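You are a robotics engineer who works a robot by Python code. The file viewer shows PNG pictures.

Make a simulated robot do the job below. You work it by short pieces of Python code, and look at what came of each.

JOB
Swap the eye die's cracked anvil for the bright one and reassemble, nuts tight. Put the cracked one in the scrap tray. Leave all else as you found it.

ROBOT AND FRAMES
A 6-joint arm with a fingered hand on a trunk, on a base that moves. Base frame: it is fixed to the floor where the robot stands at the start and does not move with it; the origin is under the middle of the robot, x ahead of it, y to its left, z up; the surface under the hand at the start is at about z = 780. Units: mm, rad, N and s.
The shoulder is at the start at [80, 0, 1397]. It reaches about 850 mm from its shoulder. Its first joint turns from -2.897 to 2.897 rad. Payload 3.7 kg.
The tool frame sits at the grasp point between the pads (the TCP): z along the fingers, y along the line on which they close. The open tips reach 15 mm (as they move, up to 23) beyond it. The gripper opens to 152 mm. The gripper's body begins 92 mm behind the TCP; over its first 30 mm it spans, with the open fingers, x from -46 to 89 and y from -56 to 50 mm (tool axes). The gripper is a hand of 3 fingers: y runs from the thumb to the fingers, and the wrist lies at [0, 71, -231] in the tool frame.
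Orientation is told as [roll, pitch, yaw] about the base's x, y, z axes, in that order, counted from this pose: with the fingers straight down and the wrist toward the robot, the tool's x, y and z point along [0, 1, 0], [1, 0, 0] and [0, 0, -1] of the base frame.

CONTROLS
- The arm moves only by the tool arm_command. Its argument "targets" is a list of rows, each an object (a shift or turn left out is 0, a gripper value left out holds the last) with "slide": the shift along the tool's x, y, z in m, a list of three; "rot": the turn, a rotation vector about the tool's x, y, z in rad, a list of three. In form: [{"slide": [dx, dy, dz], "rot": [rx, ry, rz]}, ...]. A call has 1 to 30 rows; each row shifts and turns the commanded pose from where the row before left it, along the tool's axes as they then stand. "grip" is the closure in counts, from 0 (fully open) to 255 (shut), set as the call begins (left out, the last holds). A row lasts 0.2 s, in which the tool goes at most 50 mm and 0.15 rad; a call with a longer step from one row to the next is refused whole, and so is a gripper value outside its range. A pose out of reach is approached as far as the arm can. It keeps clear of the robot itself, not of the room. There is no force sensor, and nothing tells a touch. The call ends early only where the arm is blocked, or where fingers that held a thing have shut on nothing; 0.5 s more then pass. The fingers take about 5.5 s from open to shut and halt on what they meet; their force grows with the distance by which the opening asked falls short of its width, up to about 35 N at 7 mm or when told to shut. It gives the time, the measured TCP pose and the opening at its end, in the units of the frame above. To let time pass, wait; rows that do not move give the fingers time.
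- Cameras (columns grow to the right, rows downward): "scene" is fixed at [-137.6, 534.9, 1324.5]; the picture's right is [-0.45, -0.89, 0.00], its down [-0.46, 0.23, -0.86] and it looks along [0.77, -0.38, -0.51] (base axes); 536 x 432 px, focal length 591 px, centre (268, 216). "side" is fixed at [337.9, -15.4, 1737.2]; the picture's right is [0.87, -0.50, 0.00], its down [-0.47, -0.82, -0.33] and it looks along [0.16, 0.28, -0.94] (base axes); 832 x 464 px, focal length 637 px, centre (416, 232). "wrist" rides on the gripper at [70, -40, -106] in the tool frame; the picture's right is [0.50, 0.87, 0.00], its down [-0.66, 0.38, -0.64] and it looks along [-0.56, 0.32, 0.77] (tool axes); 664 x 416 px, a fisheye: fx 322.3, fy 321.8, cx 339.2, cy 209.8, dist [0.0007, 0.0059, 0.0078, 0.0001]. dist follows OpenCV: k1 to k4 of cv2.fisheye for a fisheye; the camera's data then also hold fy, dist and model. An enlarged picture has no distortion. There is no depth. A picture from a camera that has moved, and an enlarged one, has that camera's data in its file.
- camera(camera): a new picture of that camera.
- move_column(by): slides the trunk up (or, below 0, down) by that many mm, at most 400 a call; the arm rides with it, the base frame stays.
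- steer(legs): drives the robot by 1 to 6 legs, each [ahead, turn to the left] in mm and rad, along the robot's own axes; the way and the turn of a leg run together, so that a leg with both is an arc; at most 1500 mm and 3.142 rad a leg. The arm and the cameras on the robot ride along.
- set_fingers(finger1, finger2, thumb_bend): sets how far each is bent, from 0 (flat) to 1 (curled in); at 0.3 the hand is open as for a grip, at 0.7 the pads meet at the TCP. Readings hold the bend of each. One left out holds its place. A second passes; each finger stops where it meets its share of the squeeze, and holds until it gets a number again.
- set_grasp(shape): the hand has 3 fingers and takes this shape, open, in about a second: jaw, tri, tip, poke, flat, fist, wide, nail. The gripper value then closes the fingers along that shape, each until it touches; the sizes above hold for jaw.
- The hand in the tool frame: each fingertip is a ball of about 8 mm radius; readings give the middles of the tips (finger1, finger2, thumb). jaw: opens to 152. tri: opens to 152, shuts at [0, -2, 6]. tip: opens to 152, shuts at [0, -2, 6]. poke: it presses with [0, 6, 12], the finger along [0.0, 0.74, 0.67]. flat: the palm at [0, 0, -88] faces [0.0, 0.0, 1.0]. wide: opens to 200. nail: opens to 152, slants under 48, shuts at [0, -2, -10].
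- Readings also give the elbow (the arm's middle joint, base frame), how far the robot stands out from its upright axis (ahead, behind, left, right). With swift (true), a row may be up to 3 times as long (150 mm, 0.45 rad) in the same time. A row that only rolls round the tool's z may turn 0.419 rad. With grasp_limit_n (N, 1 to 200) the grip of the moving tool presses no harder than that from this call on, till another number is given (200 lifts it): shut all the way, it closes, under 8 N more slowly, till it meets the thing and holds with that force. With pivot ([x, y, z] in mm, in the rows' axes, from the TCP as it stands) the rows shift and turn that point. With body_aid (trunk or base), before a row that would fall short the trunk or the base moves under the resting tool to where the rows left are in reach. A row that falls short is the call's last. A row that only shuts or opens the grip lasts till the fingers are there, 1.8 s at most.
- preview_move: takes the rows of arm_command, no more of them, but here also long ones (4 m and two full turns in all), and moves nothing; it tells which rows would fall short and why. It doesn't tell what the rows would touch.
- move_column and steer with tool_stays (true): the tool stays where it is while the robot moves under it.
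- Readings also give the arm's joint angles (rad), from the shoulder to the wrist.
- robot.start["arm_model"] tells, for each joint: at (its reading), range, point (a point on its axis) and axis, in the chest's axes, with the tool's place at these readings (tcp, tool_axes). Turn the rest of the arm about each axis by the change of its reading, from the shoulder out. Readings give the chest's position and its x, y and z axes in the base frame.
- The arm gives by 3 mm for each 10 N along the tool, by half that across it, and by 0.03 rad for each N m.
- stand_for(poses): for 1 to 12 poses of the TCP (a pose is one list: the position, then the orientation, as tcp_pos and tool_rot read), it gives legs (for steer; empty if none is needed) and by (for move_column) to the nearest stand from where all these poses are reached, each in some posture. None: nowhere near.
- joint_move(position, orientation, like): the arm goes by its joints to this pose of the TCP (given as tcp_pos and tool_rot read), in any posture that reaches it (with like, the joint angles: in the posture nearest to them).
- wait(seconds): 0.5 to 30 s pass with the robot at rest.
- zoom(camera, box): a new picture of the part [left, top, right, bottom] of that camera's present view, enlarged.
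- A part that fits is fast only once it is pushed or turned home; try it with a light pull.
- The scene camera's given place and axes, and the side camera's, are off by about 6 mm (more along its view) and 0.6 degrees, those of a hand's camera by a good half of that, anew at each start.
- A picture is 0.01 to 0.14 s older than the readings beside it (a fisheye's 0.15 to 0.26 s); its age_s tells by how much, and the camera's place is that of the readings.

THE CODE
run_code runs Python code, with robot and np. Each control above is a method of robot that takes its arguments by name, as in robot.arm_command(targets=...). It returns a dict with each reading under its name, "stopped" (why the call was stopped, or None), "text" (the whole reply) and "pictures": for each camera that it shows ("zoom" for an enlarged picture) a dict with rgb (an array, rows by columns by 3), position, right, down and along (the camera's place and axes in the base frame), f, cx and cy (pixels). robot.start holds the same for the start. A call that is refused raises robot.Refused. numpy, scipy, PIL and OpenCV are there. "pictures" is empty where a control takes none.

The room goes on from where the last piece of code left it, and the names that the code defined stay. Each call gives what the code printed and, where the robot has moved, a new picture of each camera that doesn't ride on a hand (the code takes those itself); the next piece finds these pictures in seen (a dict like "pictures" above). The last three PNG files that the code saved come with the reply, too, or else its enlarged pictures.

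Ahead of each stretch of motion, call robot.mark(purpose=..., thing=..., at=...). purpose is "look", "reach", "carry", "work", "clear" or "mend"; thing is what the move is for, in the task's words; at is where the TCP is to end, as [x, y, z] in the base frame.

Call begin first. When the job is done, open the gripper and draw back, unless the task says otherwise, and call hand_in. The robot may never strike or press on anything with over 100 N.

Request:
begin()

```text
The code runs in /workdir/runs/start0.
clock: 0.0
tcp_pos: [520.5, -198.9, 909.1]
tool_rot: [0.0, 0.0, 0.0]
grip_width: 151.8
shape: jaw
bend: [0.3, 0.3, 0.3]
fingertips: [[72.9, 42.0, 5.8], [-72.9, 41.7, 6.2], [0.2, -83.7, 5.9]]
joint angles: [0.372, 0.958, 0.0, 0.401, -0.262, -2.011, -0.403]
elbow: [361.1, -108.5, 1228.7]
trunk travel left (down, up): [-757.0, 83.0]
robot x, y, heading: [1.3, 1.5, -0.002]
stands out: [650.0, 268.0, 304.0, 304.0]
chest position: [-0.5, -1.2, 1397.5]
chest axes: [[1.0, 0.0, 0.0], [0.0, 1.0, 0.0001], [0.0, -0.0001, 1.0]]
at 0 s; pictures: scene, side
```

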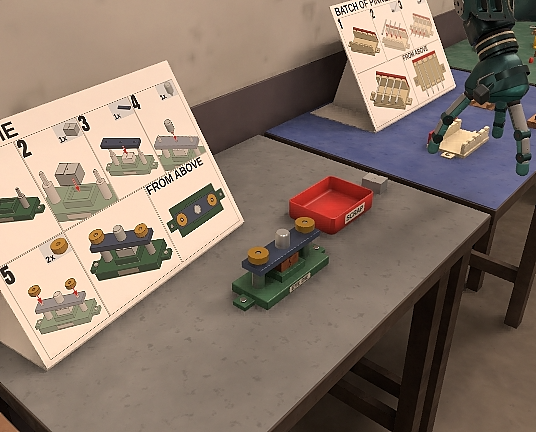

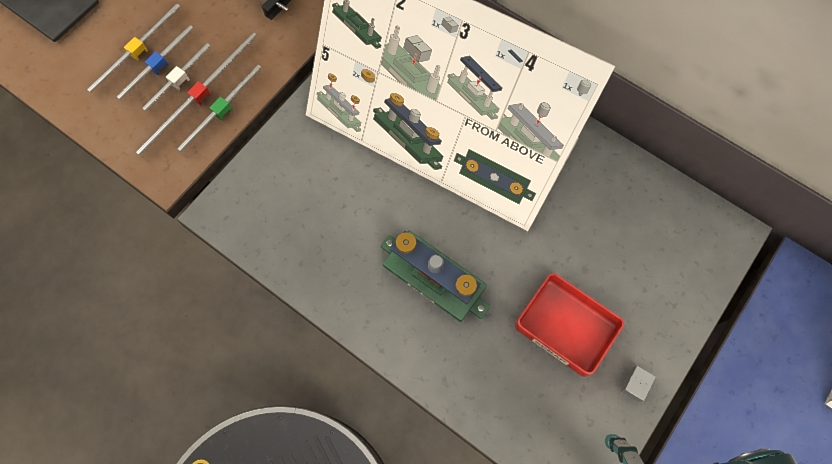

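```python
print(robot.start['text'])
print(robot.start['arm_model'])
from PIL import Image
def sv(r,name,key='zoom'):
    p=r['pictures'][key]; Image.fromarray(p['rgb']).save(name); return p
z1=sv(robot.zoom(camera='scene',box=[0,50,260,380]),'a.png')
z2=sv(robot.zoom(camera='scene',box=[220,200,350,320]),'b.png')
z3=sv(robot.zoom(camera='side',box=[370,215,510,335]),'c.png')
for z in (z1,z2,z3): print({k:(v if k!='rgb' else v.shape) for k,v in z.items()})
```

```text
clock: 0.0
tcp_pos: [520.5, -198.9, 909.1]
tool_rot: [0.0, 0.0, 0.0]
grip_width: 151.8
shape: jaw
bend: [0.3, 0.3, 0.3]
fingertips: [[72.9, 42.0, 5.8], [-72.9, 41.7, 6.2], [0.2, -83.7, 5.9]]
joint angles: [0.372, 0.958, 0.0, 0.401, -0.262, -2.011, -0.403]
elbow: [361.1, -108.5, 1228.7]
trunk travel left (down, up): [-757.0, 83.0]
robot x, y, heading: [1.3, 1.5, -0.002]
stands out: [650.0, 268.0, 304.0, 304.0]
chest position: [-0.5, -1.2, 1397.5]
chest axes: [[1.0, 0.0, 0.0], [0.0, 1.0, 0.0001], [0.0, -0.0001, 1.0]]
{'at': [0.3721, 0.95801, 0.0, 0.40195, -0.26145, -2.0101, -0.40369], 'range': [[-2.86234, 2.86234], [-1.15192, 2.16421], [0.0, 0.0], [0.03491, 2.56563], [-2.86234, 2.86234], [-2.00713, 0.95993], [-3.00197, 3.00197]], 'point': [[79.9, 0.1, 98.3], [79.9, 0.1, 0.1], [158.0, -30.4, -58.8], [358.8, -108.8, -167.5], [428.3, -135.9, -219.3], [590.4, -199.1, -256.5], [545.4, -199.2, -310.2]], 'axis': [[0.0, -0.0001, -1.0], [-0.3636, -0.9316, 0.0], [0.0, 0.0, 0.0], [-0.3636, -0.9316, 0.0], [0.911, -0.3555, -0.2091], [-0.3009, -0.9196, 0.2528], [-0.6428, -0.0003, -0.766]], 'slides': [False, False, False, False, False, False, False], 'tcp': [519.7, -199.2, -487.1], 'tool_axes': [[-0.0001, 1.0, -0.0003], [1.0, 0.0001, 0.0], [0.0, -0.0003, -1.0]]}
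{'position': array([-137.6,  534.9, 1324.5]), 'right': array([-0.4475, -0.8943,  0.    ]), 'down': array([-0.4562,  0.2283, -0.8601]), 'along': array([ 0.7691, -0.3849, -0.5102]), 'f': 774.0, 'cx': 350.8, 'cy': 217.3, 'age_s': 0.11, 'rgb': (432, 536, 3)}
{'position': array([-137.6,  534.9, 1324.5]), 'right': array([-0.4475, -0.8943,  0.    ]), 'down': array([-0.4562,  0.2283, -0.8601]), 'along': array([ 0.7691, -0.3849, -0.5102]), 'f': 2128.4, 'cx': 206.8, 'cy': 57.6, 'age_s': 0.11, 'rgb': (432, 536, 3)}
{'position': array([ 337.9,  -15.4, 1737.2]), 'right': array([ 0.8659, -0.5002,  0.    ]), 'down': array([-0.4725, -0.8179, -0.3284]), 'along': array([ 0.1643,  0.2844, -0.9445]), 'f': 2464.7, 'cx': 323.2, 'cy': 65.7, 'age_s': 0.106, 'rgb': (464, 832, 3)}
at 0 s; pictures: a.png, b.png, c.png
```

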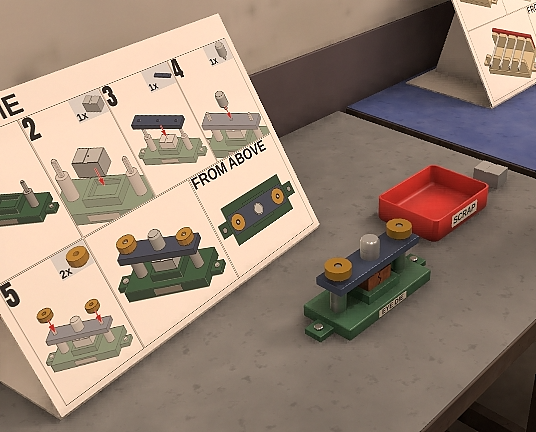

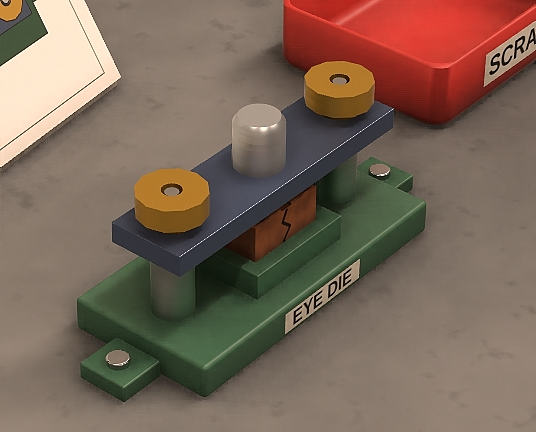

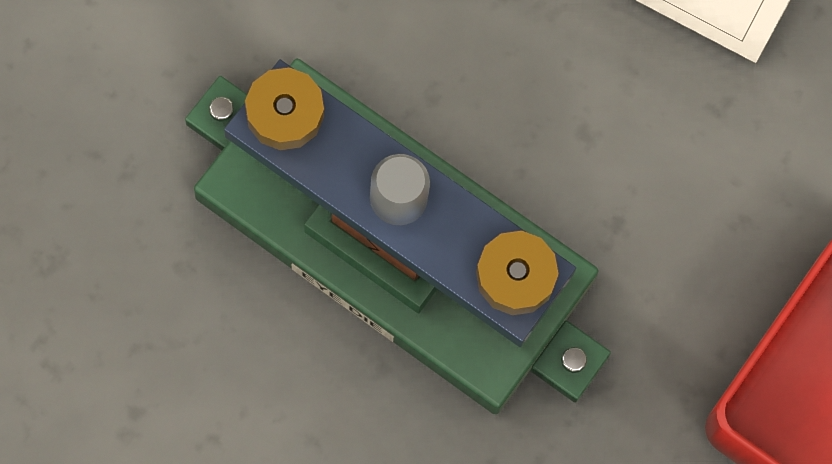

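```python
z1=sv(robot.zoom(camera='side',box=[370,0,520,110]),'a.png')
z2=sv(robot.zoom(camera='side',box=[450,40,620,170]),'b.png')
z3=sv(robot.zoom(camera='side',box=[300,30,460,175]),'c.png')
```

```text
at 0 s; pictures: a.png, b.png, c.png
```

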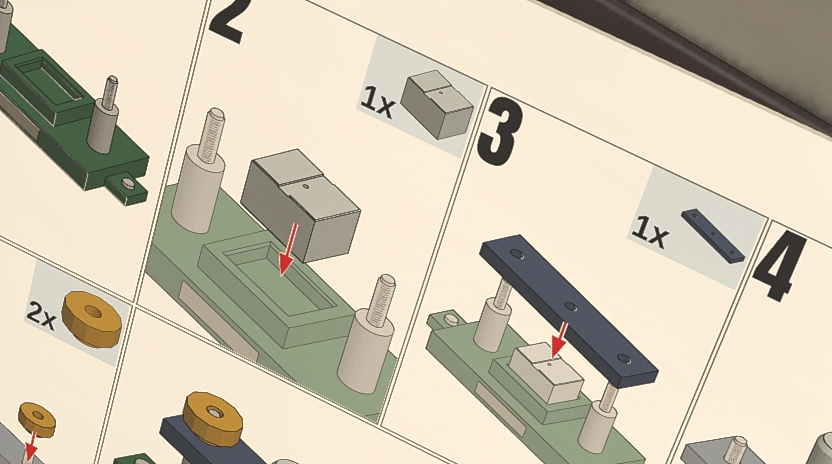

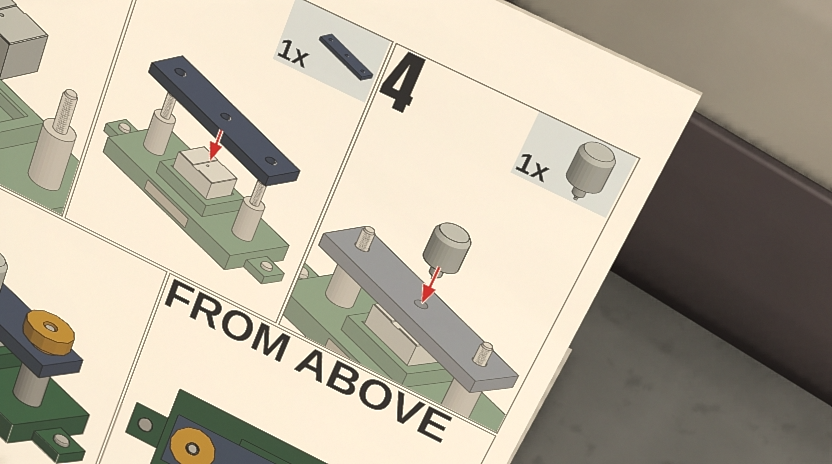

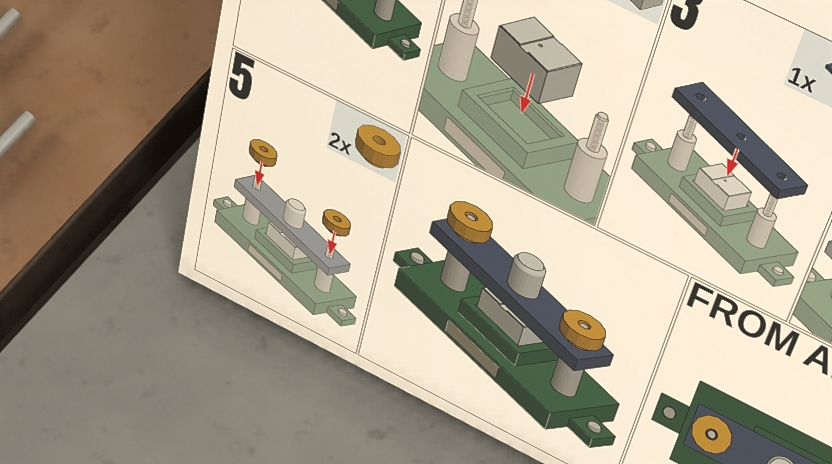

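```python
z1=sv(robot.zoom(camera='scene',box=[0,115,125,235]),'a.png')
z2=sv(robot.zoom(camera='scene',box=[90,75,215,190]),'b.png')
z3=sv(robot.zoom(camera='scene',box=[10,215,180,350]),'c.png')
```

```text
at 0 s; pictures: a.png, b.png, c.png
```

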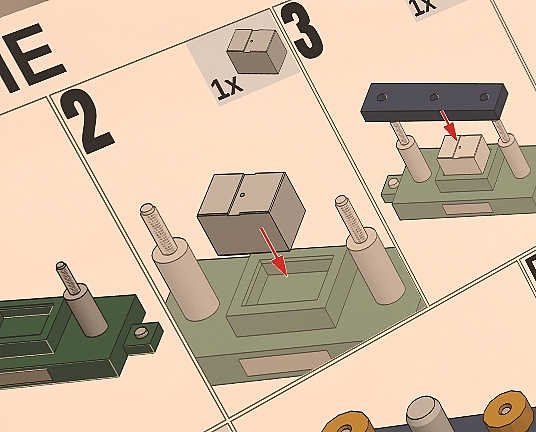

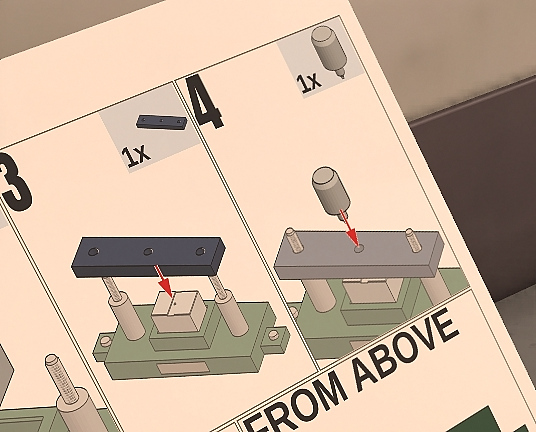

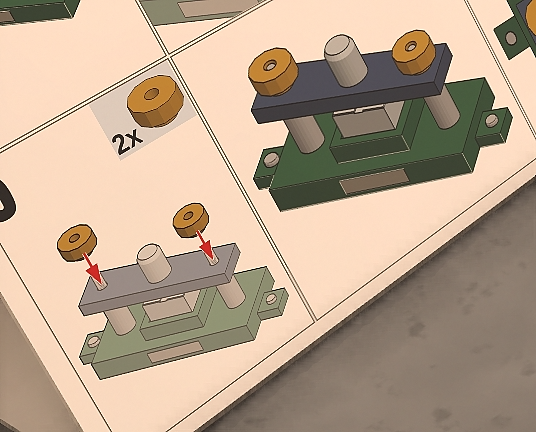

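```python
za=sv(robot.zoom(camera='side',box=[580,345,720,423]),'a.png')
zb=sv(robot.zoom(camera='scene',box=[330,147,420,219]),'b.png')
w=sv(robot.camera(camera='wrist'),'c.png','wrist')
print({k:(v if k!='rgb' else v.shape) for k,v in w.items()})
```

```text
{'position': array([ 479. , -130. , 1014.9]), 'right': array([ 8.661e-01,  4.999e-01, -7.000e-04]), 'down': array([ 0.3831, -0.6629,  0.6433]), 'along': array([ 0.3211, -0.5575, -0.7656]), 'f': 322.3, 'cx': 339.2, 'cy': 209.8, 'fy': 321.8, 'dist': array([0.0007, 0.0059, 0.0078, 0.0001]), 'model': 'fisheye', 'age_s': 0.214, 'rgb': (416, 664, 3)}
at 0 s; pictures: a.png, b.png, c.png
```

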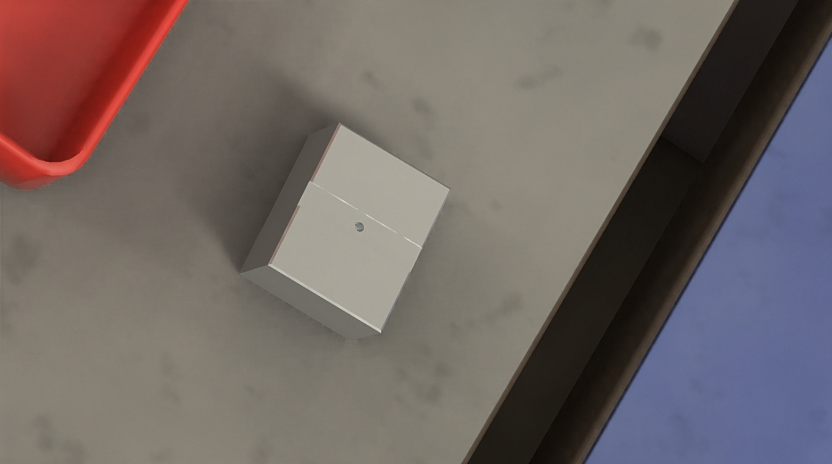

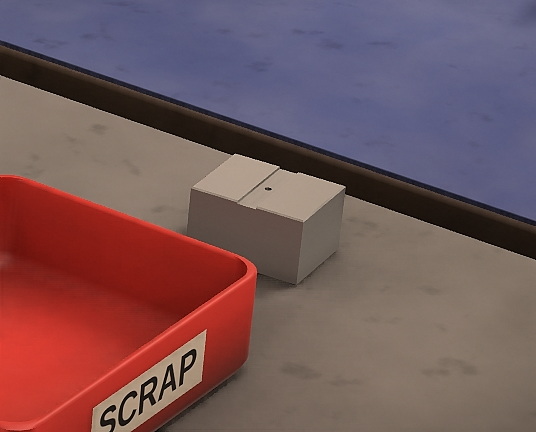

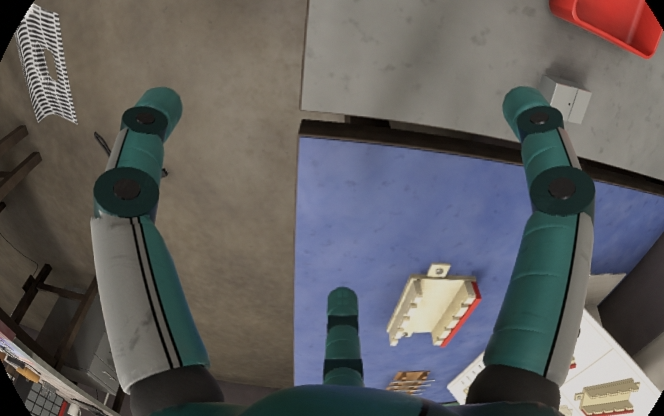

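```python
import cv2
from scipy.spatial.transform import Rotation as Rot
np.set_printoptions(precision=2,suppress=True,linewidth=150)
def ray(p,u,v):
    if p.get('model')=='fisheye':
        K=np.array([[p['f'],0,p['cx']],[0,p['fy'],p['cy']],[0,0,1.]])
        x,y=cv2.fisheye.undistortPoints(np.array([[[u,v]]],float),K,np.array(p['dist'],float)).ravel()
    else:
        x=(u-p['cx'])/p['f']; y=(v-p['cy'])/p.get('fy',p['f'])
    d=np.array(p['along'])+x*np.array(p['right'])+y*np.array(p['down'])
    return np.array(p['position'],float),d/np.linalg.norm(d)
def onz(p,u,v,z):
    o,d=ray(p,u,v); return o+d*(z-o[2])/d[2]
def tri(*obs):
    A=np.zeros((3,3));b=np.zeros(3);rs=[ray(*o) for o in obs]
    for o,d in rs:
        M=np.eye(3)-np.outer(d,d);A+=M;b+=M@o
    X=np.linalg.solve(A,b)
    return X,[round(float(np.linalg.norm(np.cross(X-o,d))),2) for o,d in rs]
def proj(p,X):
    X=np.atleast_2d(X)-p['position']
    x=X@p['right'];y=X@p['down'];z=X@p['along']
    if p.get('model')=='fisheye':
        r=np.hypot(x,y);th=np.arctan2(r,z);k=p['dist']
        td=th*(1+k[0]*th**2+k[1]*th**4+k[2]*th**6+k[3]*th**8)
        return np.c_[p['cx']+p['f']*td*x/r,p['cy']+p['fy']*td*y/r]
    return np.c_[p['cx']+p['f']*x/z,p['cy']+p.get('fy',p['f'])*y/z]
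def big(p,name,s=2):
    im=Image.fromarray(p['rgb']);im.resize((im.width*s,im.height*s),Image.BICUBIC).save(name)
w0=w
sA=robot.zoom(camera='scene',box=[228,212,338,314])['pictures']['zoom']
tA=robot.zoom(camera='side',box=[365,225,505,325])['pictures']['zoom']
big(sA,'a.png');big(tA,'b.png')
print(sA['f'],tA['f'])
```

```text
2504.1 2957.6
at 0 s; pictures: a.png, b.png
```

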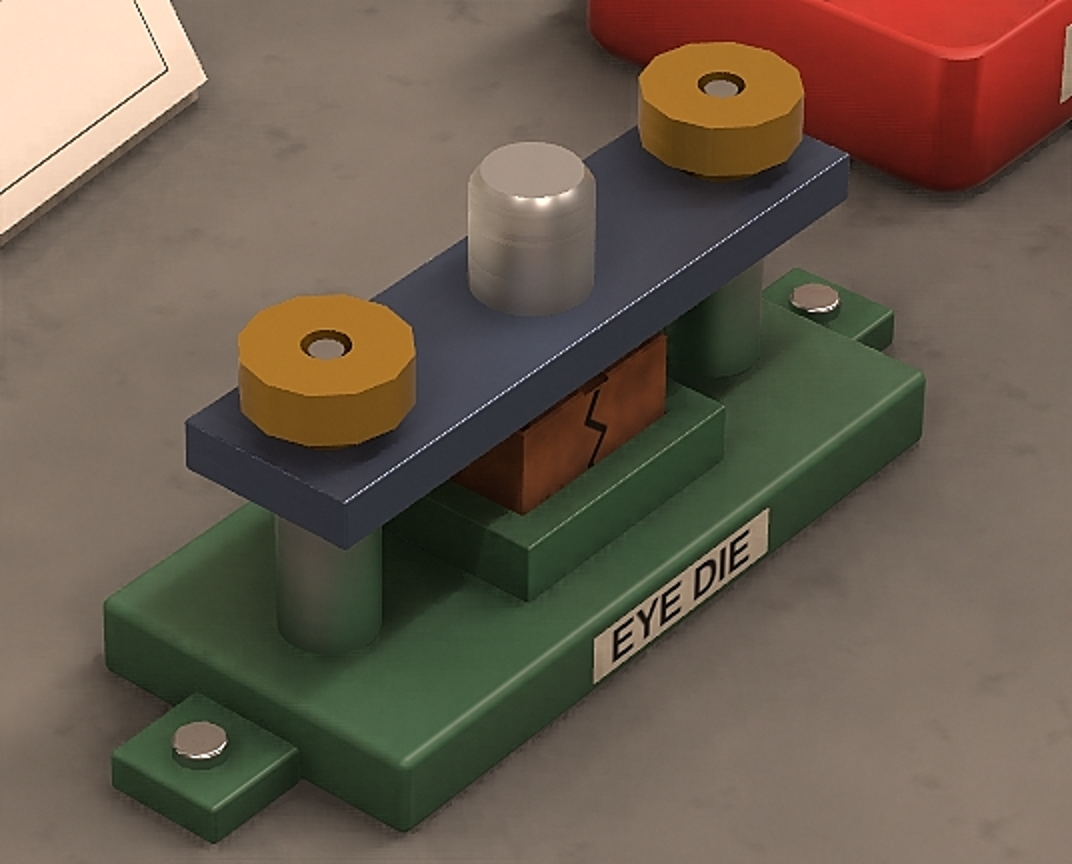

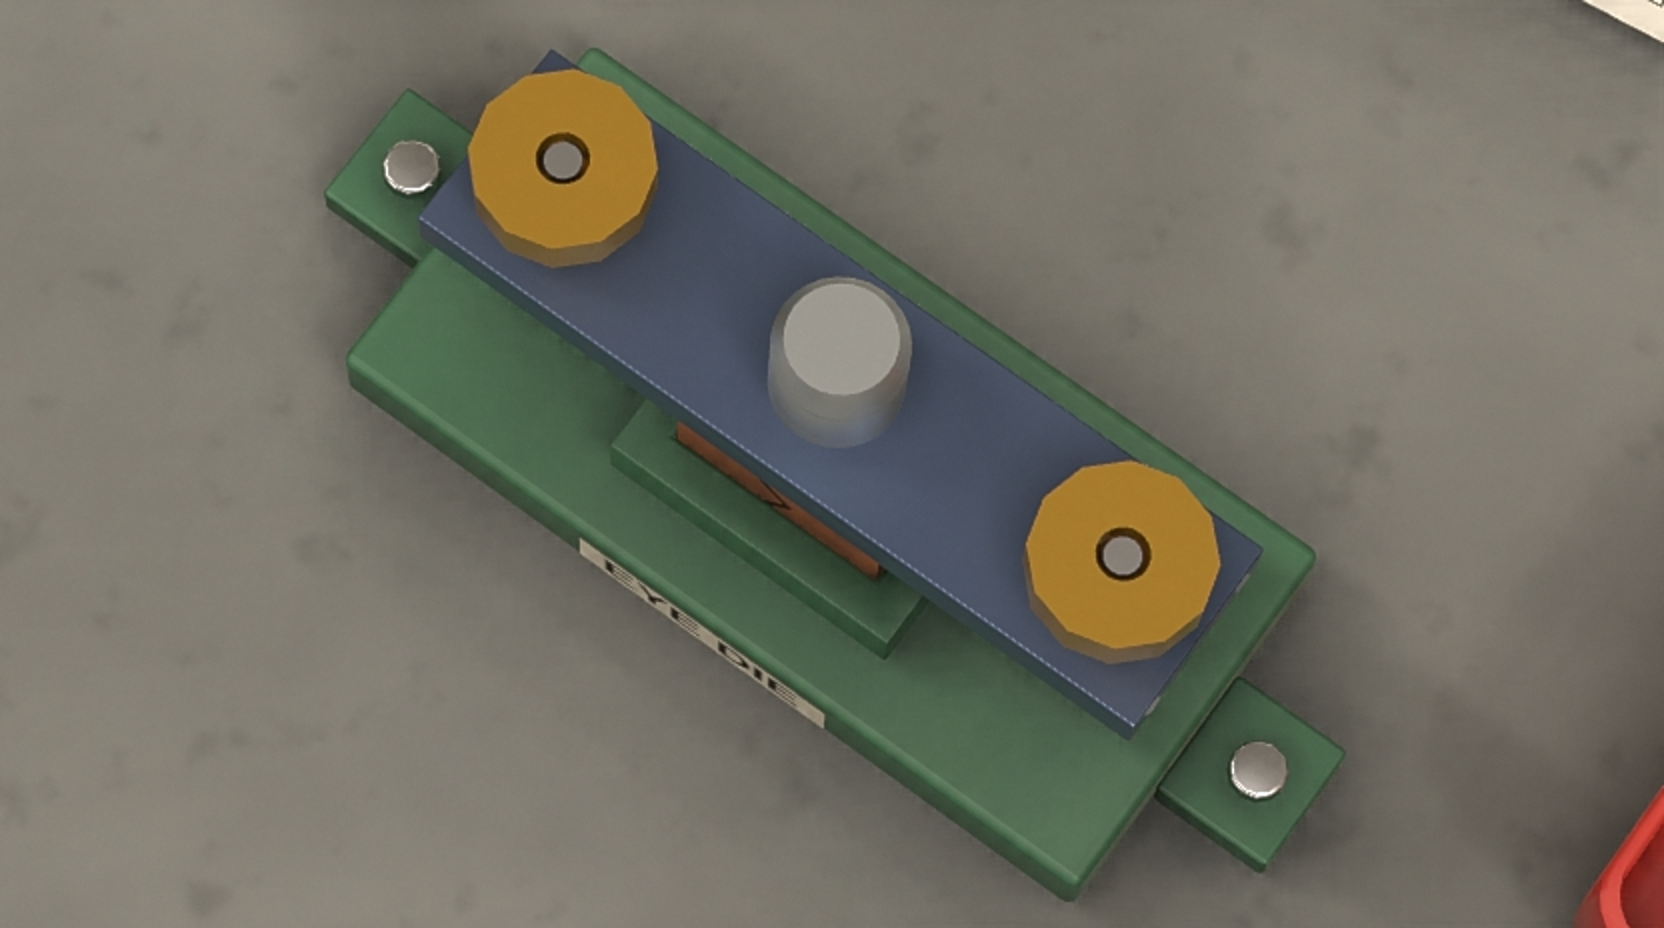

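```python
def h(u,v,s=2): return ((u+.5)/s-.5,(v+.5)/s-.5)
F={'nutL':((326,345),(563,158)),'nutR':((721,86),(1123,553)),'studL':((326,349),(563,160)),'studR':((721,89),(1122,555)),'punch':((533,169),(842,339)),
'pl_fl':((346,503),(420,217)),'pl_fr':((849,156),(1134,727)),'pl_bl':((187,421),(551,49)),'pl_fl_b':((346,550),(421,238)),'pl_fr_b':((848,198),(1129,740)),
'boltL':((201,740),(411,166)),'boltR':((815,297),(1259,769)),
'seat_fl':((529,547),(612,443)),'seat_fr':((724,407),(889,640)),'seat_fl_b':((529,601),(612,463)),'seat_fr_b':((723,459),(886,659)),
'anv_fl':((523,514),(677,439)),'anv_fr':((666,413),(878,578)),
'base_fl':((405,768),(348,360)),'base_fr':((925,377),(1073,884)),'base_fl_b':((405,832),(350,386)),'earL_f':((214,812),(326,194)),'earL_b':((112,757),(408,89)),'earL_fb':((214,843),(327,206))}
G={}
for k,(a,b) in F.items():
    X,e=tri((sA,*h(*a)),(tA,*h(*b)));G[k]=X;print(k,X,e)
d=G['nutR']-G['nutL'];print(np.linalg.norm(d),np.degrees(np.arctan2(d[1],d[0])))
print(np.linalg.norm(G['pl_fl']-G['pl_fr']),np.linalg.norm(G['pl_fl']-G['pl_bl']),np.linalg.norm(G['anv_fl']-G['anv_fr']))
for k,a,b in [('a1',(339,124),(235,154)),('a2',(269,265),(191,187)),('a3',(381,332),(304,221)),('a4',(450,188),(346,186)),('hole',(359,227),(268,189))]:
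    print(k,tri((za,*a),(zb,*b)))
for k,a,b in [('a1',(450,188),(235,154)),('a2',(339,124),(191,187)),('a3',(269,265),(304,221)),('a4',(381,332),(346,186)),('bot',(240,273),(296,285))]:
    print(k,tri((za,*a),(zb,*b)))
```

```text
nutL [470.96 243.27 864.52] [2.18, 2.18]
nutR [513.21 145.58 864.49] [1.95, 1.95]
studL [470.94 243.24 863.72] [2.22, 2.22]
studR [513.08 145.55 863.91] [2.02, 2.02]
punch [492.1  194.26 872.69] [2.08, 2.08]
pl_fl [448.89 250.46 849.56] [2.22, 2.22]
pl_fr [503.46 124.2  849.35] [2.06, 2.06]
pl_bl [480.45 264.25 850.11] [2.08, 2.08]
pl_fl_b [448.65 250.33 840.22] [2.51, 2.51]
pl_fr_b [503.29 124.14 840.57] [1.98, 1.98]
boltL [457.75 272.92 802.99] [2.33, 2.33]
boltR [525.9  115.59 803.15] [2.22, 2.22]
seat_fl [460.71 210.61 819.8 ] [2.26, 2.26]
seat_fr [482.73 160.47 819.12] [2.13, 2.13]
seat_fl_b [460.56 210.48 808.52] [2.31, 2.31]
seat_fr_b [482.54 160.23 807.94] [2.25, 2.25]
anv_fl [470.39 206.39 818.84] [2.51, 2.51]
anv_fr [486.42 170.12 818.56] [2.06, 2.06]
base_fl [432.18 247.92 806.53] [2.52, 2.52]
base_fr [489.72 114.04 806.87] [2.19, 2.19]
base_fl_b [431.81 247.79 793.29] [2.83, 2.83]
earL_f [443.64 276.92 799.6 ] [2.52, 2.52]
earL_b [464.38 286.14 799.41] [2.32, 2.32]
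earL_fb [443.53 277.03 793.21] [2.61, 2.61]
106.43009761135568 -66.60919712076304
137.54939631153937 34.44669738753086 39.65944499966515
a1 (array([660.87, -71.81, 834.67]), [3.25, 3.25])
a2 (array([647.55, -74.19, 822.16]), [19.56, 19.56])
a3 (array([ 659.62, -112.29,  799.37]), [6.02, 6.02])
a4 (array([ 670.77, -107.58,  815.9 ]), [17.1, 17.1])
hole (array([660.51, -91.53, 816.55]), [1.42, 1.42])
a1 (array([684.2, -95.1, 817.6]), [1.19, 1.19])
a2 (array([670.65, -69.36, 817.6 ]), [1.65, 1.65])
a3 (array([636.53, -87.94, 817.19]), [1.4, 1.4])
a4 (array([ 650.05, -113.72,  817.39]), [1.24, 1.24])
bot (array([636.69, -87.74, 794.51]), [1.45, 1.45])
at 0 s; pictures: none, as the robot has not moved
```

```python
sH0=robot.zoom(camera='scene',box=[416,90,536,186])['pictures']['zoom']
tH0=robot.zoom(camera='side',box=[580,386,720,464])['pictures']['zoom']
wA0=robot.zoom(camera='wrist',box=[490,50,620,140])['pictures']['zoom']
big(sH0,'a.png');big(tH0,'b.png');big(wA0,'c.png')
st=robot.start
print({k:v for k,v in st.items() if k not in('pictures','text','arm_model')})
R0=np.array([[0,1,0],[1,0,0],[0,0,-1.]]).T
def Rtool(rpy): return Rot.from_euler('xyz',rpy).as_matrix()@R0
tips=np.array(st['tcp_pos'])+np.array(st['fingertips'])@Rtool(st['tool_rot']).T
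print(tips)
for p in (sH0,tH0,wA0): print((proj(p,tips)+.5)*2-.5)
print(proj(w0,tips))
print({k:(v if k!='rgb' else v.shape) for k,v in wA0.items()})
```

```text
{'stopped': None, 'clock': 0.0, 'tcp_pos': [520.5, -198.9, 909.1], 'tool_rot': [0.0, 0.0, 0.0], 'grip_width': 151.8, 'shape': 'jaw', 'bend': [0.3, 0.3, 0.3], 'fingertips': [[72.9, 42.0, 5.8], [-72.9, 41.7, 6.2], [0.2, -83.7, 5.9]], 'joint angles': [0.372, 0.958, 0.0, 0.401, -0.262, -2.011, -0.403], 'elbow': [361.1, -108.5, 1228.7], 'trunk travel left (down, up)': [-757.0, 83.0], 'robot x, y, heading': [1.3, 1.5, -0.002], 'stands out': [650.0, 268.0, 304.0, 304.0], 'chest position': [-0.5, -1.2, 1397.5], 'chest axes': [[1.0, 0.0, 0.0], [0.0, 1.0, 0.0001], [0.0, -0.0001, 1.0]]}
[[ 562.5 -126.   903.3]
 [ 562.2 -271.8  902.9]
 [ 436.8 -198.7  903.2]]
[[134.01 563.29]
 [705.27 430.26]
 [922.45 751.57]]
[[ 437.68  637.59]
 [1300.43 1976.81]
 [-161.81 1970.89]]
[[  267.17   844.72]
 [ -833.75  1941.13]
 [-1900.29   845.72]]
[[524.77 104.07]
 [341.25 297.97]
 [161.21 103.19]]
{'position': array([ 479. , -130. , 1014.9]), 'right': array([ 0.87,  0.5 , -0.  ]), 'down': array([ 0.38, -0.66,  0.64]), 'along': array([ 0.32, -0.56, -0.77]), 'f': 822.0, 'cx': -422.5, 'cy': 739.3, 'age_s': 0.214, 'rgb': (664, 664, 3)}
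at 0 s; pictures: a.png, b.png, c.png
```

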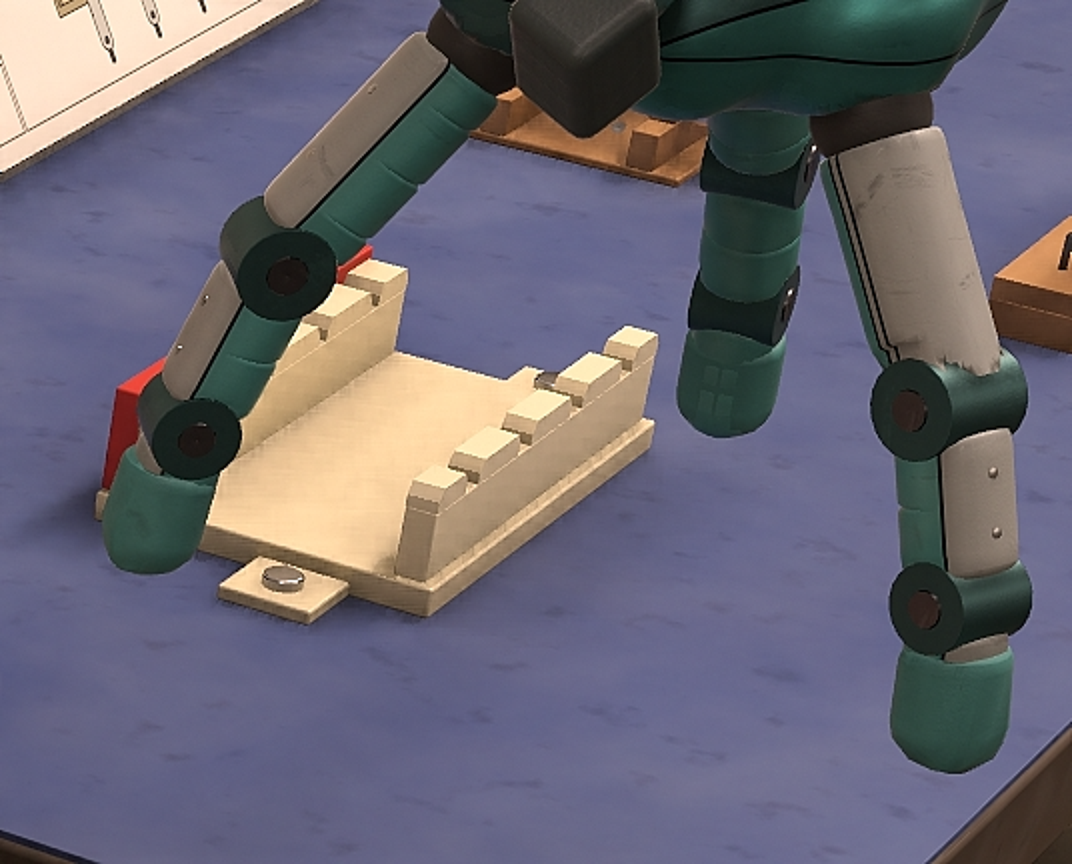

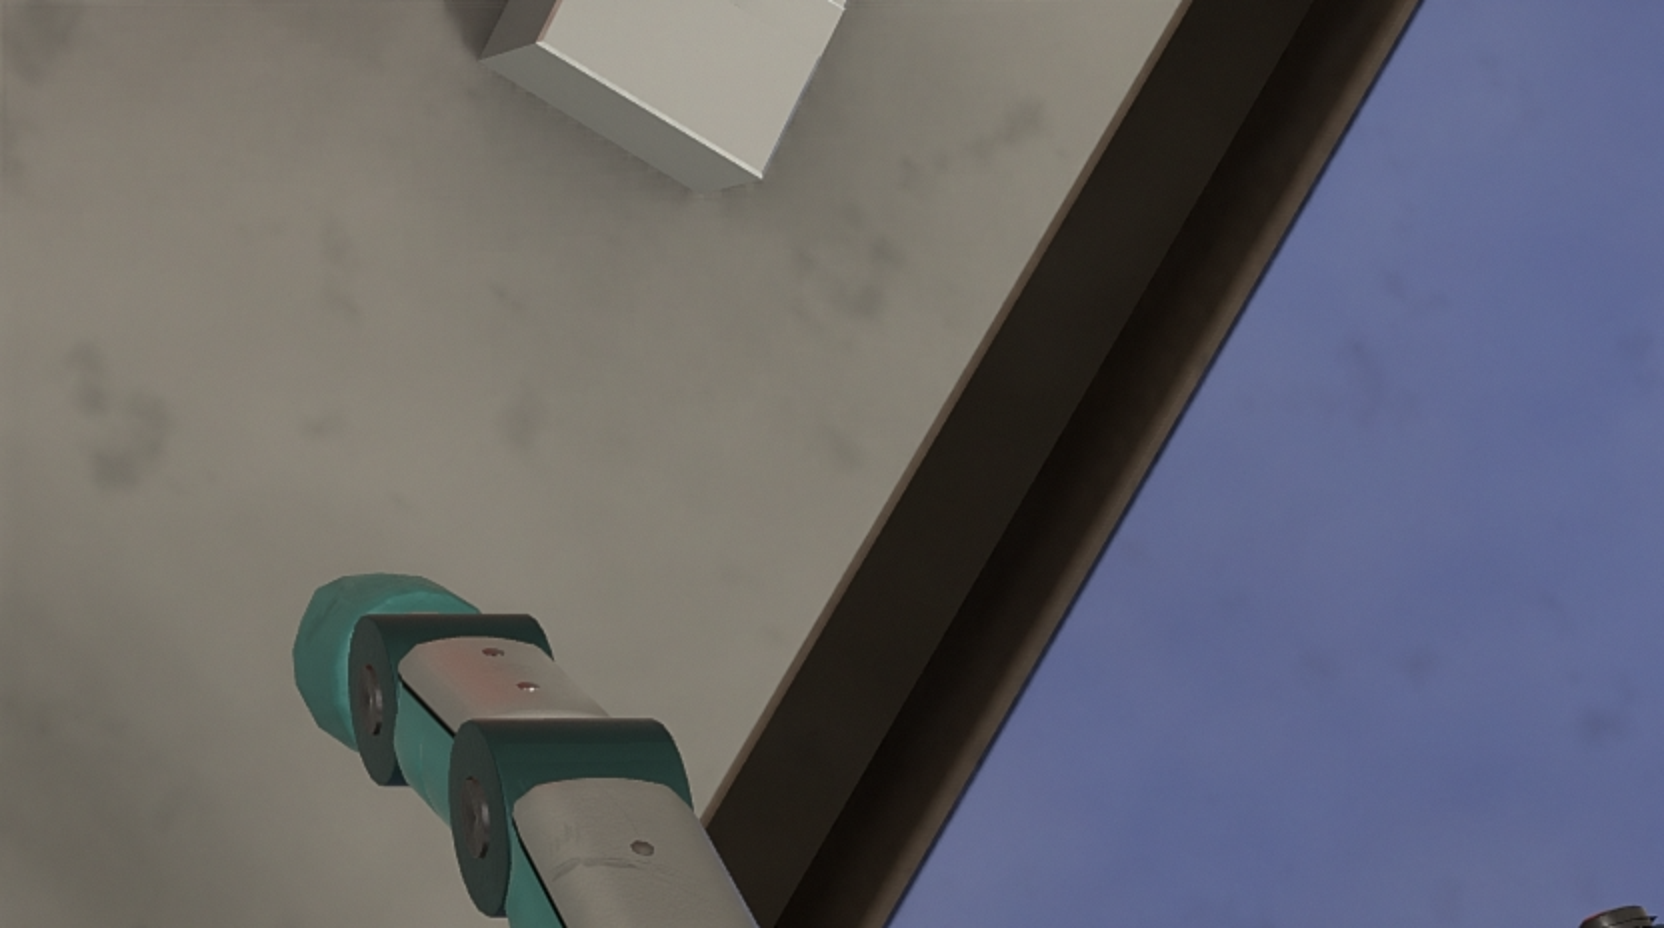

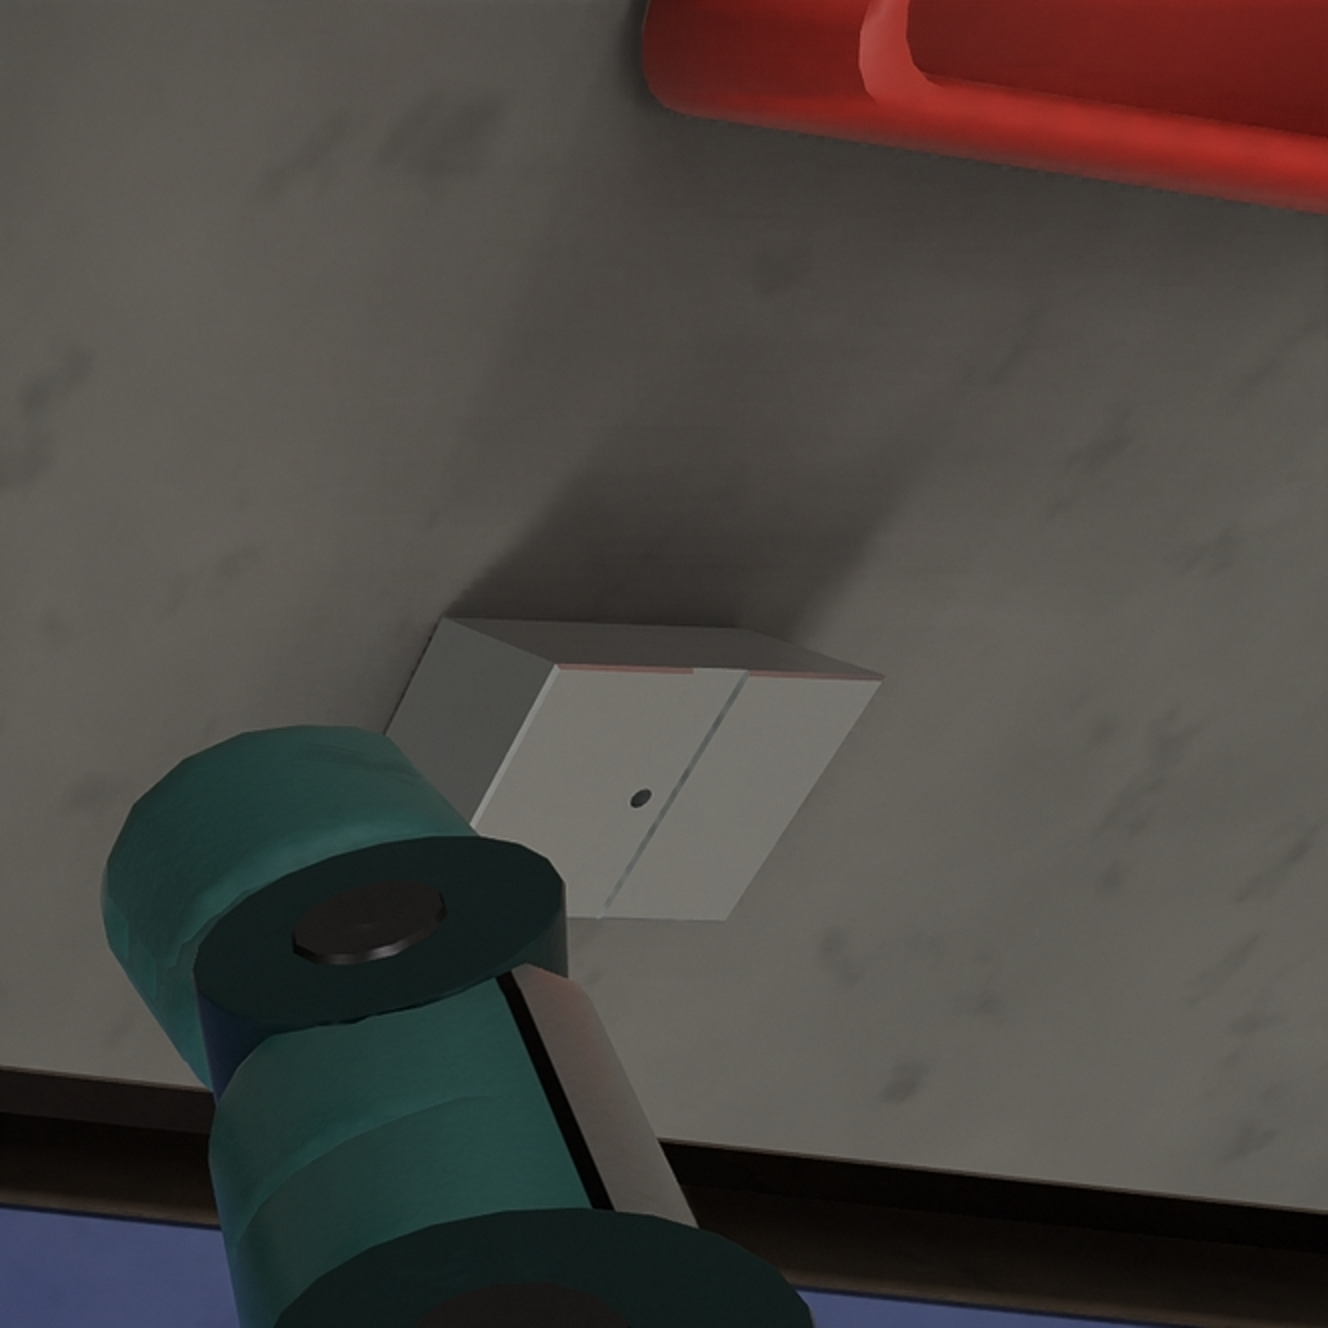

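```python
from scipy.optimize import least_squares
AM=st['arm_model'];Q0=np.array(AM['at']);PT=np.array(AM['point']);AX=np.array(AM['axis']);RG=np.array(AM['range'])
IDX=[0,1,3,4,5,6]
def fk(q,full=False):
    R=np.eye(3);t=np.zeros(3);pts=[];axs=[]
    for i in IDX:
        a=AX[i]/np.linalg.norm(AX[i]);pts.append(R@PT[i]+t);axs.append(R@a)
        Ri=cv2.Rodrigues(a*(q[i]-Q0[i]))[0]
        t=R@(PT[i]-Ri@PT[i])+t;R=R@Ri
    p=R@np.array(AM['tcp'])+t;Rt=R@np.array(AM['tool_axes']).T
    return (p,Rt,np.array(pts),np.array(axs)) if full else (p,Rt)
def ik(p,R,q,lim=True,it=60):
    q=np.array(q,float)
    for _ in range(it):
        pp,RR,pts,axs=fk(q,True)
        e=np.r_[(p-pp)/300,Rot.from_matrix(R@RR.T).as_rotvec()]
        if np.linalg.norm(e)<1e-5: break
        J=np.r_[(np.cross(axs,pp-pts)/300).T,axs.T]
        dq=np.linalg.solve(J.T@J+1e-4*np.eye(6),J.T@e);dq*=min(1,.3/np.abs(dq).max())
        q[IDX]+=dq
        if lim:q=np.clip(q,RG[:,0],RG[:,1])
    return q,np.linalg.norm(e)
def Ry(y): return Rtool([0,0,y])
for name,P in [('L',[471,243,846]),('R',[513,146,846])]:
  for cz in (1397,1300,1200):
    print(name,cz)
    pc=np.array(P)-[0,0,cz]
    qm,e=ik(pc,Ry(np.pi+.4),[-.4,1.2,0,1.2,0,-.7,0])
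    out={}
    for s in (1,-1):
        q=qm.copy()
        for k in range(0,40):
            y=np.pi+.4+s*k*.1
            q,e=ik(pc,Ry(y),q)
            if e>1e-3: break
            out[round(y,2)]=q.copy()
    ks=sorted(out)
    for k in ks[::8]+ks[-1:]: print('  ',k,out[k])
```

```text
L 1397
   1.34 [-0.65  0.83  0.    0.42 -0.43 -1.8  -0.67]
   2.14 [-0.71  0.54  0.    1.   -0.69 -1.63 -1.44]
   2.94 [-0.67  0.34  0.    1.32 -0.55 -1.22 -2.19]
   3.54 [-0.58  0.28  0.    1.42 -0.14 -1.01 -2.93]
L 1300
   1.94 [-0.7   0.59  0.    1.28 -0.73 -2.   -1.51]
   2.74 [-0.69  0.42  0.    1.57 -0.61 -1.61 -2.19]
   3.54 [-0.58  0.32  0.    1.72 -0.12 -1.36 -2.97]
   3.54 [-0.58  0.32  0.    1.72 -0.12 -1.36 -2.97]
L 1200
R 1397
R 1300
R 1200
at 0 s; pictures: none, as the robot has not moved
```

```python
def yawrange(r,dz,step=.1):
    pc=np.array([80+r,0,-dz]);best=None
    for y0,qi in [(0,[0,.5,0,.6,0,-1.8,0]),(1.8,[-.1,.4,0,1.,-.6,-1.5,-1.6])]:
        qm,e=ik(pc,Ry(y0),qi)
        if e>1e-3: continue
        out={}
        for s in (1,-1):
            q=qm.copy()
            for k in range(0,70):
                y=y0+s*k*step
                q,e=ik(pc,Ry(y),q,it=15)
                if e>1e-3: break
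                out[round(y,2)]=q.copy()
        ks=sorted(out)
        if best is None or ks[-1]-ks[0]>best[1]-best[0]: best=(ks[0],ks[-1],out)
    return best
for cz in (1480,1440,1400,1360):
    print(cz,[(r,(yawrange(r,cz-846) or [None])[:2]) for r in (260,300,330,360,390,420,460)])
S=st['pictures']['side'];C=st['pictures']['scene']
for n,uv in dict(tabFL=(177,219),tabF=(490,461),tabBR=(772,229),tabR=(648,432),boardL=(306,115),boardR=(528,230),base1=(280,408),base2=(180,460),base3=(378,460)).items():
    print(n,onz(S,*uv,780), onz(S,*uv,300))
print('boardtop',tri((S,614,66),(C,167,61)),'boardR',tri((S,528,230),(C,244,221)),'boardL',tri((S,306,115),(C,47,369)))
for uv in [(553,273),(624,322),(588,375),(516,322)]: print(onz(S,*uv,825))
```

```text
1480 [(260, (0.9, 3.0)), (300, (0.7, 3.0)), (330, (0.4, 3.0)), (360, (-3.0, 3.0)), (390, (0.5, 3.0)), (420, (1.2, 3.0)), (460, (1.8, 3.0))]
1440 [(260, (1.2, 3.0)), (300, (1.1, 3.0)), (330, (1.0, 3.0)), (360, (0.9, 3.0)), (390, (0.5, 3.0)), (420, (0.4, 3.0)), (460, (1.3, 3.0))]
1400 [(260, (1.4, 3.0)), (300, (1.4, 3.0)), (330, (1.3, 3.0)), (360, (1.2, 3.0)), (390, (1.1, 3.0)), (420, (0.9, 3.0)), (460, (0.8, 3.0))]
1360 [(260, (1.6, 3.0)), (300, (1.6, 3.0)), (330, (1.5, 3.0)), (360, (1.5, 3.0)), (390, (1.4, 3.0)), (420, (1.3, 3.0)), (460, (0.9, 3.0))]
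tabFL [184.04 483.34 780.  ] [106.89 733.45 300.  ]
tabF [423.55 -76.23 780.  ] [ 466.5  -106.73  300.  ]
tabBR [997.87  -6.39 780.  ] [1328.82   -1.87  300.  ]
tabR [ 640.55 -156.39  780.  ] [ 792.31 -227.09  300.  ]
boardL [447.88 548.44 780.  ] [503.04 831.19 300.  ]
boardR [660.46 186.57 780.  ] [822.21 287.85 300.  ]
base1 [198.35 137.44 780.  ] [128.37 214.08 300.  ]
base2 [ 44.68 144.17 780.  ] [-102.36  224.19  300.  ]
base3 [287.12   4.12 780.  ] [261.66  13.91 300.  ]
boardtop (array([ 780.81,  256.96, 1053.51]), [0.13, 0.13]) boardR (array([654.37, 183.24, 800.5 ]), [1.21, 1.21]) boardL (array([446.73, 539.33, 799.32]), [2.17, 2.17])
[640.21 102.   825.  ]
[687.87 -10.17 825.  ]
[599.47 -45.93 825.  ]
[552.8   67.86 825.  ]
at 0 s; pictures: none, as the robot has not moved
```

```python
big(robot.zoom(camera='scene',box=[20,155,110,227])['pictures']['zoom'],'a.png')
big(robot.zoom(camera='side',box=[480,70,618,147])['pictures']['zoom'],'b.png')
big(robot.zoom(camera='scene',box=[238,208,327,280])['pictures']['zoom'],'c.png')
def Ryt(y,t): return Ry(y)@Rot.from_rotvec([t,0,0]).as_matrix()
for t in (-0.0,-0.05,-0.09,-0.14):
  print('tilt',t, Ryt(0,t)@[0,71,-231])
  for cz in (1480,1460,1440,1420):
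    row=[]
    for r in (330,360,380,400,420,440,460):
        q,e=ik(np.array([80+r,0,846-cz]),Ryt(0,t),[0,.5,0,.6,0,-1.8,0],lim=False)
        row.append((r,round(q[3],2),round(q[5],2)) if e<1e-3 else (r,None))
    print(cz,[tuple(float(x) if x is not None else None for x in a) for a in row])
```

```text
tilt -0.0 [ 71.   0. 231.]
1480 [(330.0, 0.96, -2.02), (360.0, 0.71, -1.92), (380.0, 0.41, -1.77), (400.0, None), (420.0, None), (440.0, None), (460.0, None)]
1460 [(330.0, 1.08, -2.12), (360.0, 0.88, -2.04), (380.0, 0.69, -1.95), (400.0, 0.24, -1.72), (420.0, None), (440.0, None), (460.0, None)]
1440 [(330.0, 1.19, -2.21), (360.0, 1.0, -2.14), (380.0, 0.85, -2.07), (400.0, 0.64, -1.98), (420.0, None), (440.0, None), (460.0, None)]
1420 [(330.0, 1.28, -2.29), (360.0, 1.11, -2.23), (380.0, 0.98, -2.17), (400.0, 0.81, -2.1), (420.0, 0.57, -1.98), (440.0, None), (460.0, None)]
tilt -0.05 [ 59.37   0.   234.26]
1480 [(330.0, 1.05, -2.02), (360.0, 0.85, -1.94), (380.0, 0.65, -1.85), (400.0, None), (420.0, None), (440.0, None), (460.0, None)]
1460 [(330.0, 1.16, -2.11), (360.0, 0.98, -2.04), (380.0, 0.83, -1.98), (400.0, 0.62, -1.88), (420.0, None), (440.0, None), (460.0, None)]
1440 [(330.0, 1.26, -2.19), (360.0, 1.1, -2.13), (380.0, 0.96, -2.08), (400.0, 0.8, -2.01), (420.0, 0.56, -1.89), (440.0, None), (460.0, None)]
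1420 [(330.0, 1.35, -2.27), (360.0, 1.19, -2.22), (380.0, 1.07, -2.17), (400.0, 0.93, -2.11), (420.0, 0.75, -2.02), (440.0, 0.44, -1.87), (460.0, None)]
tilt -0.09 [ 49.95   0.   236.45]
1480 [(330.0, 1.12, -2.01), (360.0, 0.93, -1.94), (380.0, 0.77, -1.87), (400.0, 0.53, -1.76), (420.0, None), (440.0, None), (460.0, None)]
1460 [(330.0, 1.22, -2.09), (360.0, 1.06, -2.03), (380.0, 0.92, -1.98), (400.0, 0.75, -1.9), (420.0, 0.47, -1.77), (440.0, None), (460.0, None)]
1440 [(330.0, 1.32, -2.18), (360.0, 1.16, -2.12), (380.0, 1.04, -2.08), (400.0, 0.9, -2.01), (420.0, 0.71, -1.93), (440.0, 0.31, -1.73), (460.0, None)]
1420 [(330.0, 1.4, -2.25), (360.0, 1.26, -2.21), (380.0, 1.14, -2.16), (400.0, 1.01, -2.11), (420.0, 0.85, -2.04), (440.0, 0.64, -1.94), (460.0, None)]
tilt -0.14 [ 38.07   0.   238.65]
1480 [(330.0, 1.19, -1.98), (360.0, 1.02, -1.93), (380.0, 0.89, -1.87), (400.0, 0.71, -1.8), (420.0, 0.39, -1.64), (440.0, None), (460.0, None)]
1460 [(330.0, 1.29, -2.07), (360.0, 1.14, -2.02), (380.0, 1.02, -1.97), (400.0, 0.87, -1.91), (420.0, 0.68, -1.83), (440.0, None), (460.0, None)]
1440 [(330.0, 1.38, -2.15), (360.0, 1.24, -2.1), (380.0, 1.13, -2.06), (400.0, 1.0, -2.01), (420.0, 0.84, -1.95), (440.0, 0.63, -1.84), (460.0, None)]
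1420 [(330.0, 1.46, -2.23), (360.0, 1.33, -2.19), (380.0, 1.22, -2.15), (400.0, 1.1, -2.1), (420.0, 0.97, -2.04), (440.0, 0.79, -1.97), (460.0, 0.53, -1.84)]
at 0 s; pictures: a.png, b.png, c.png
```

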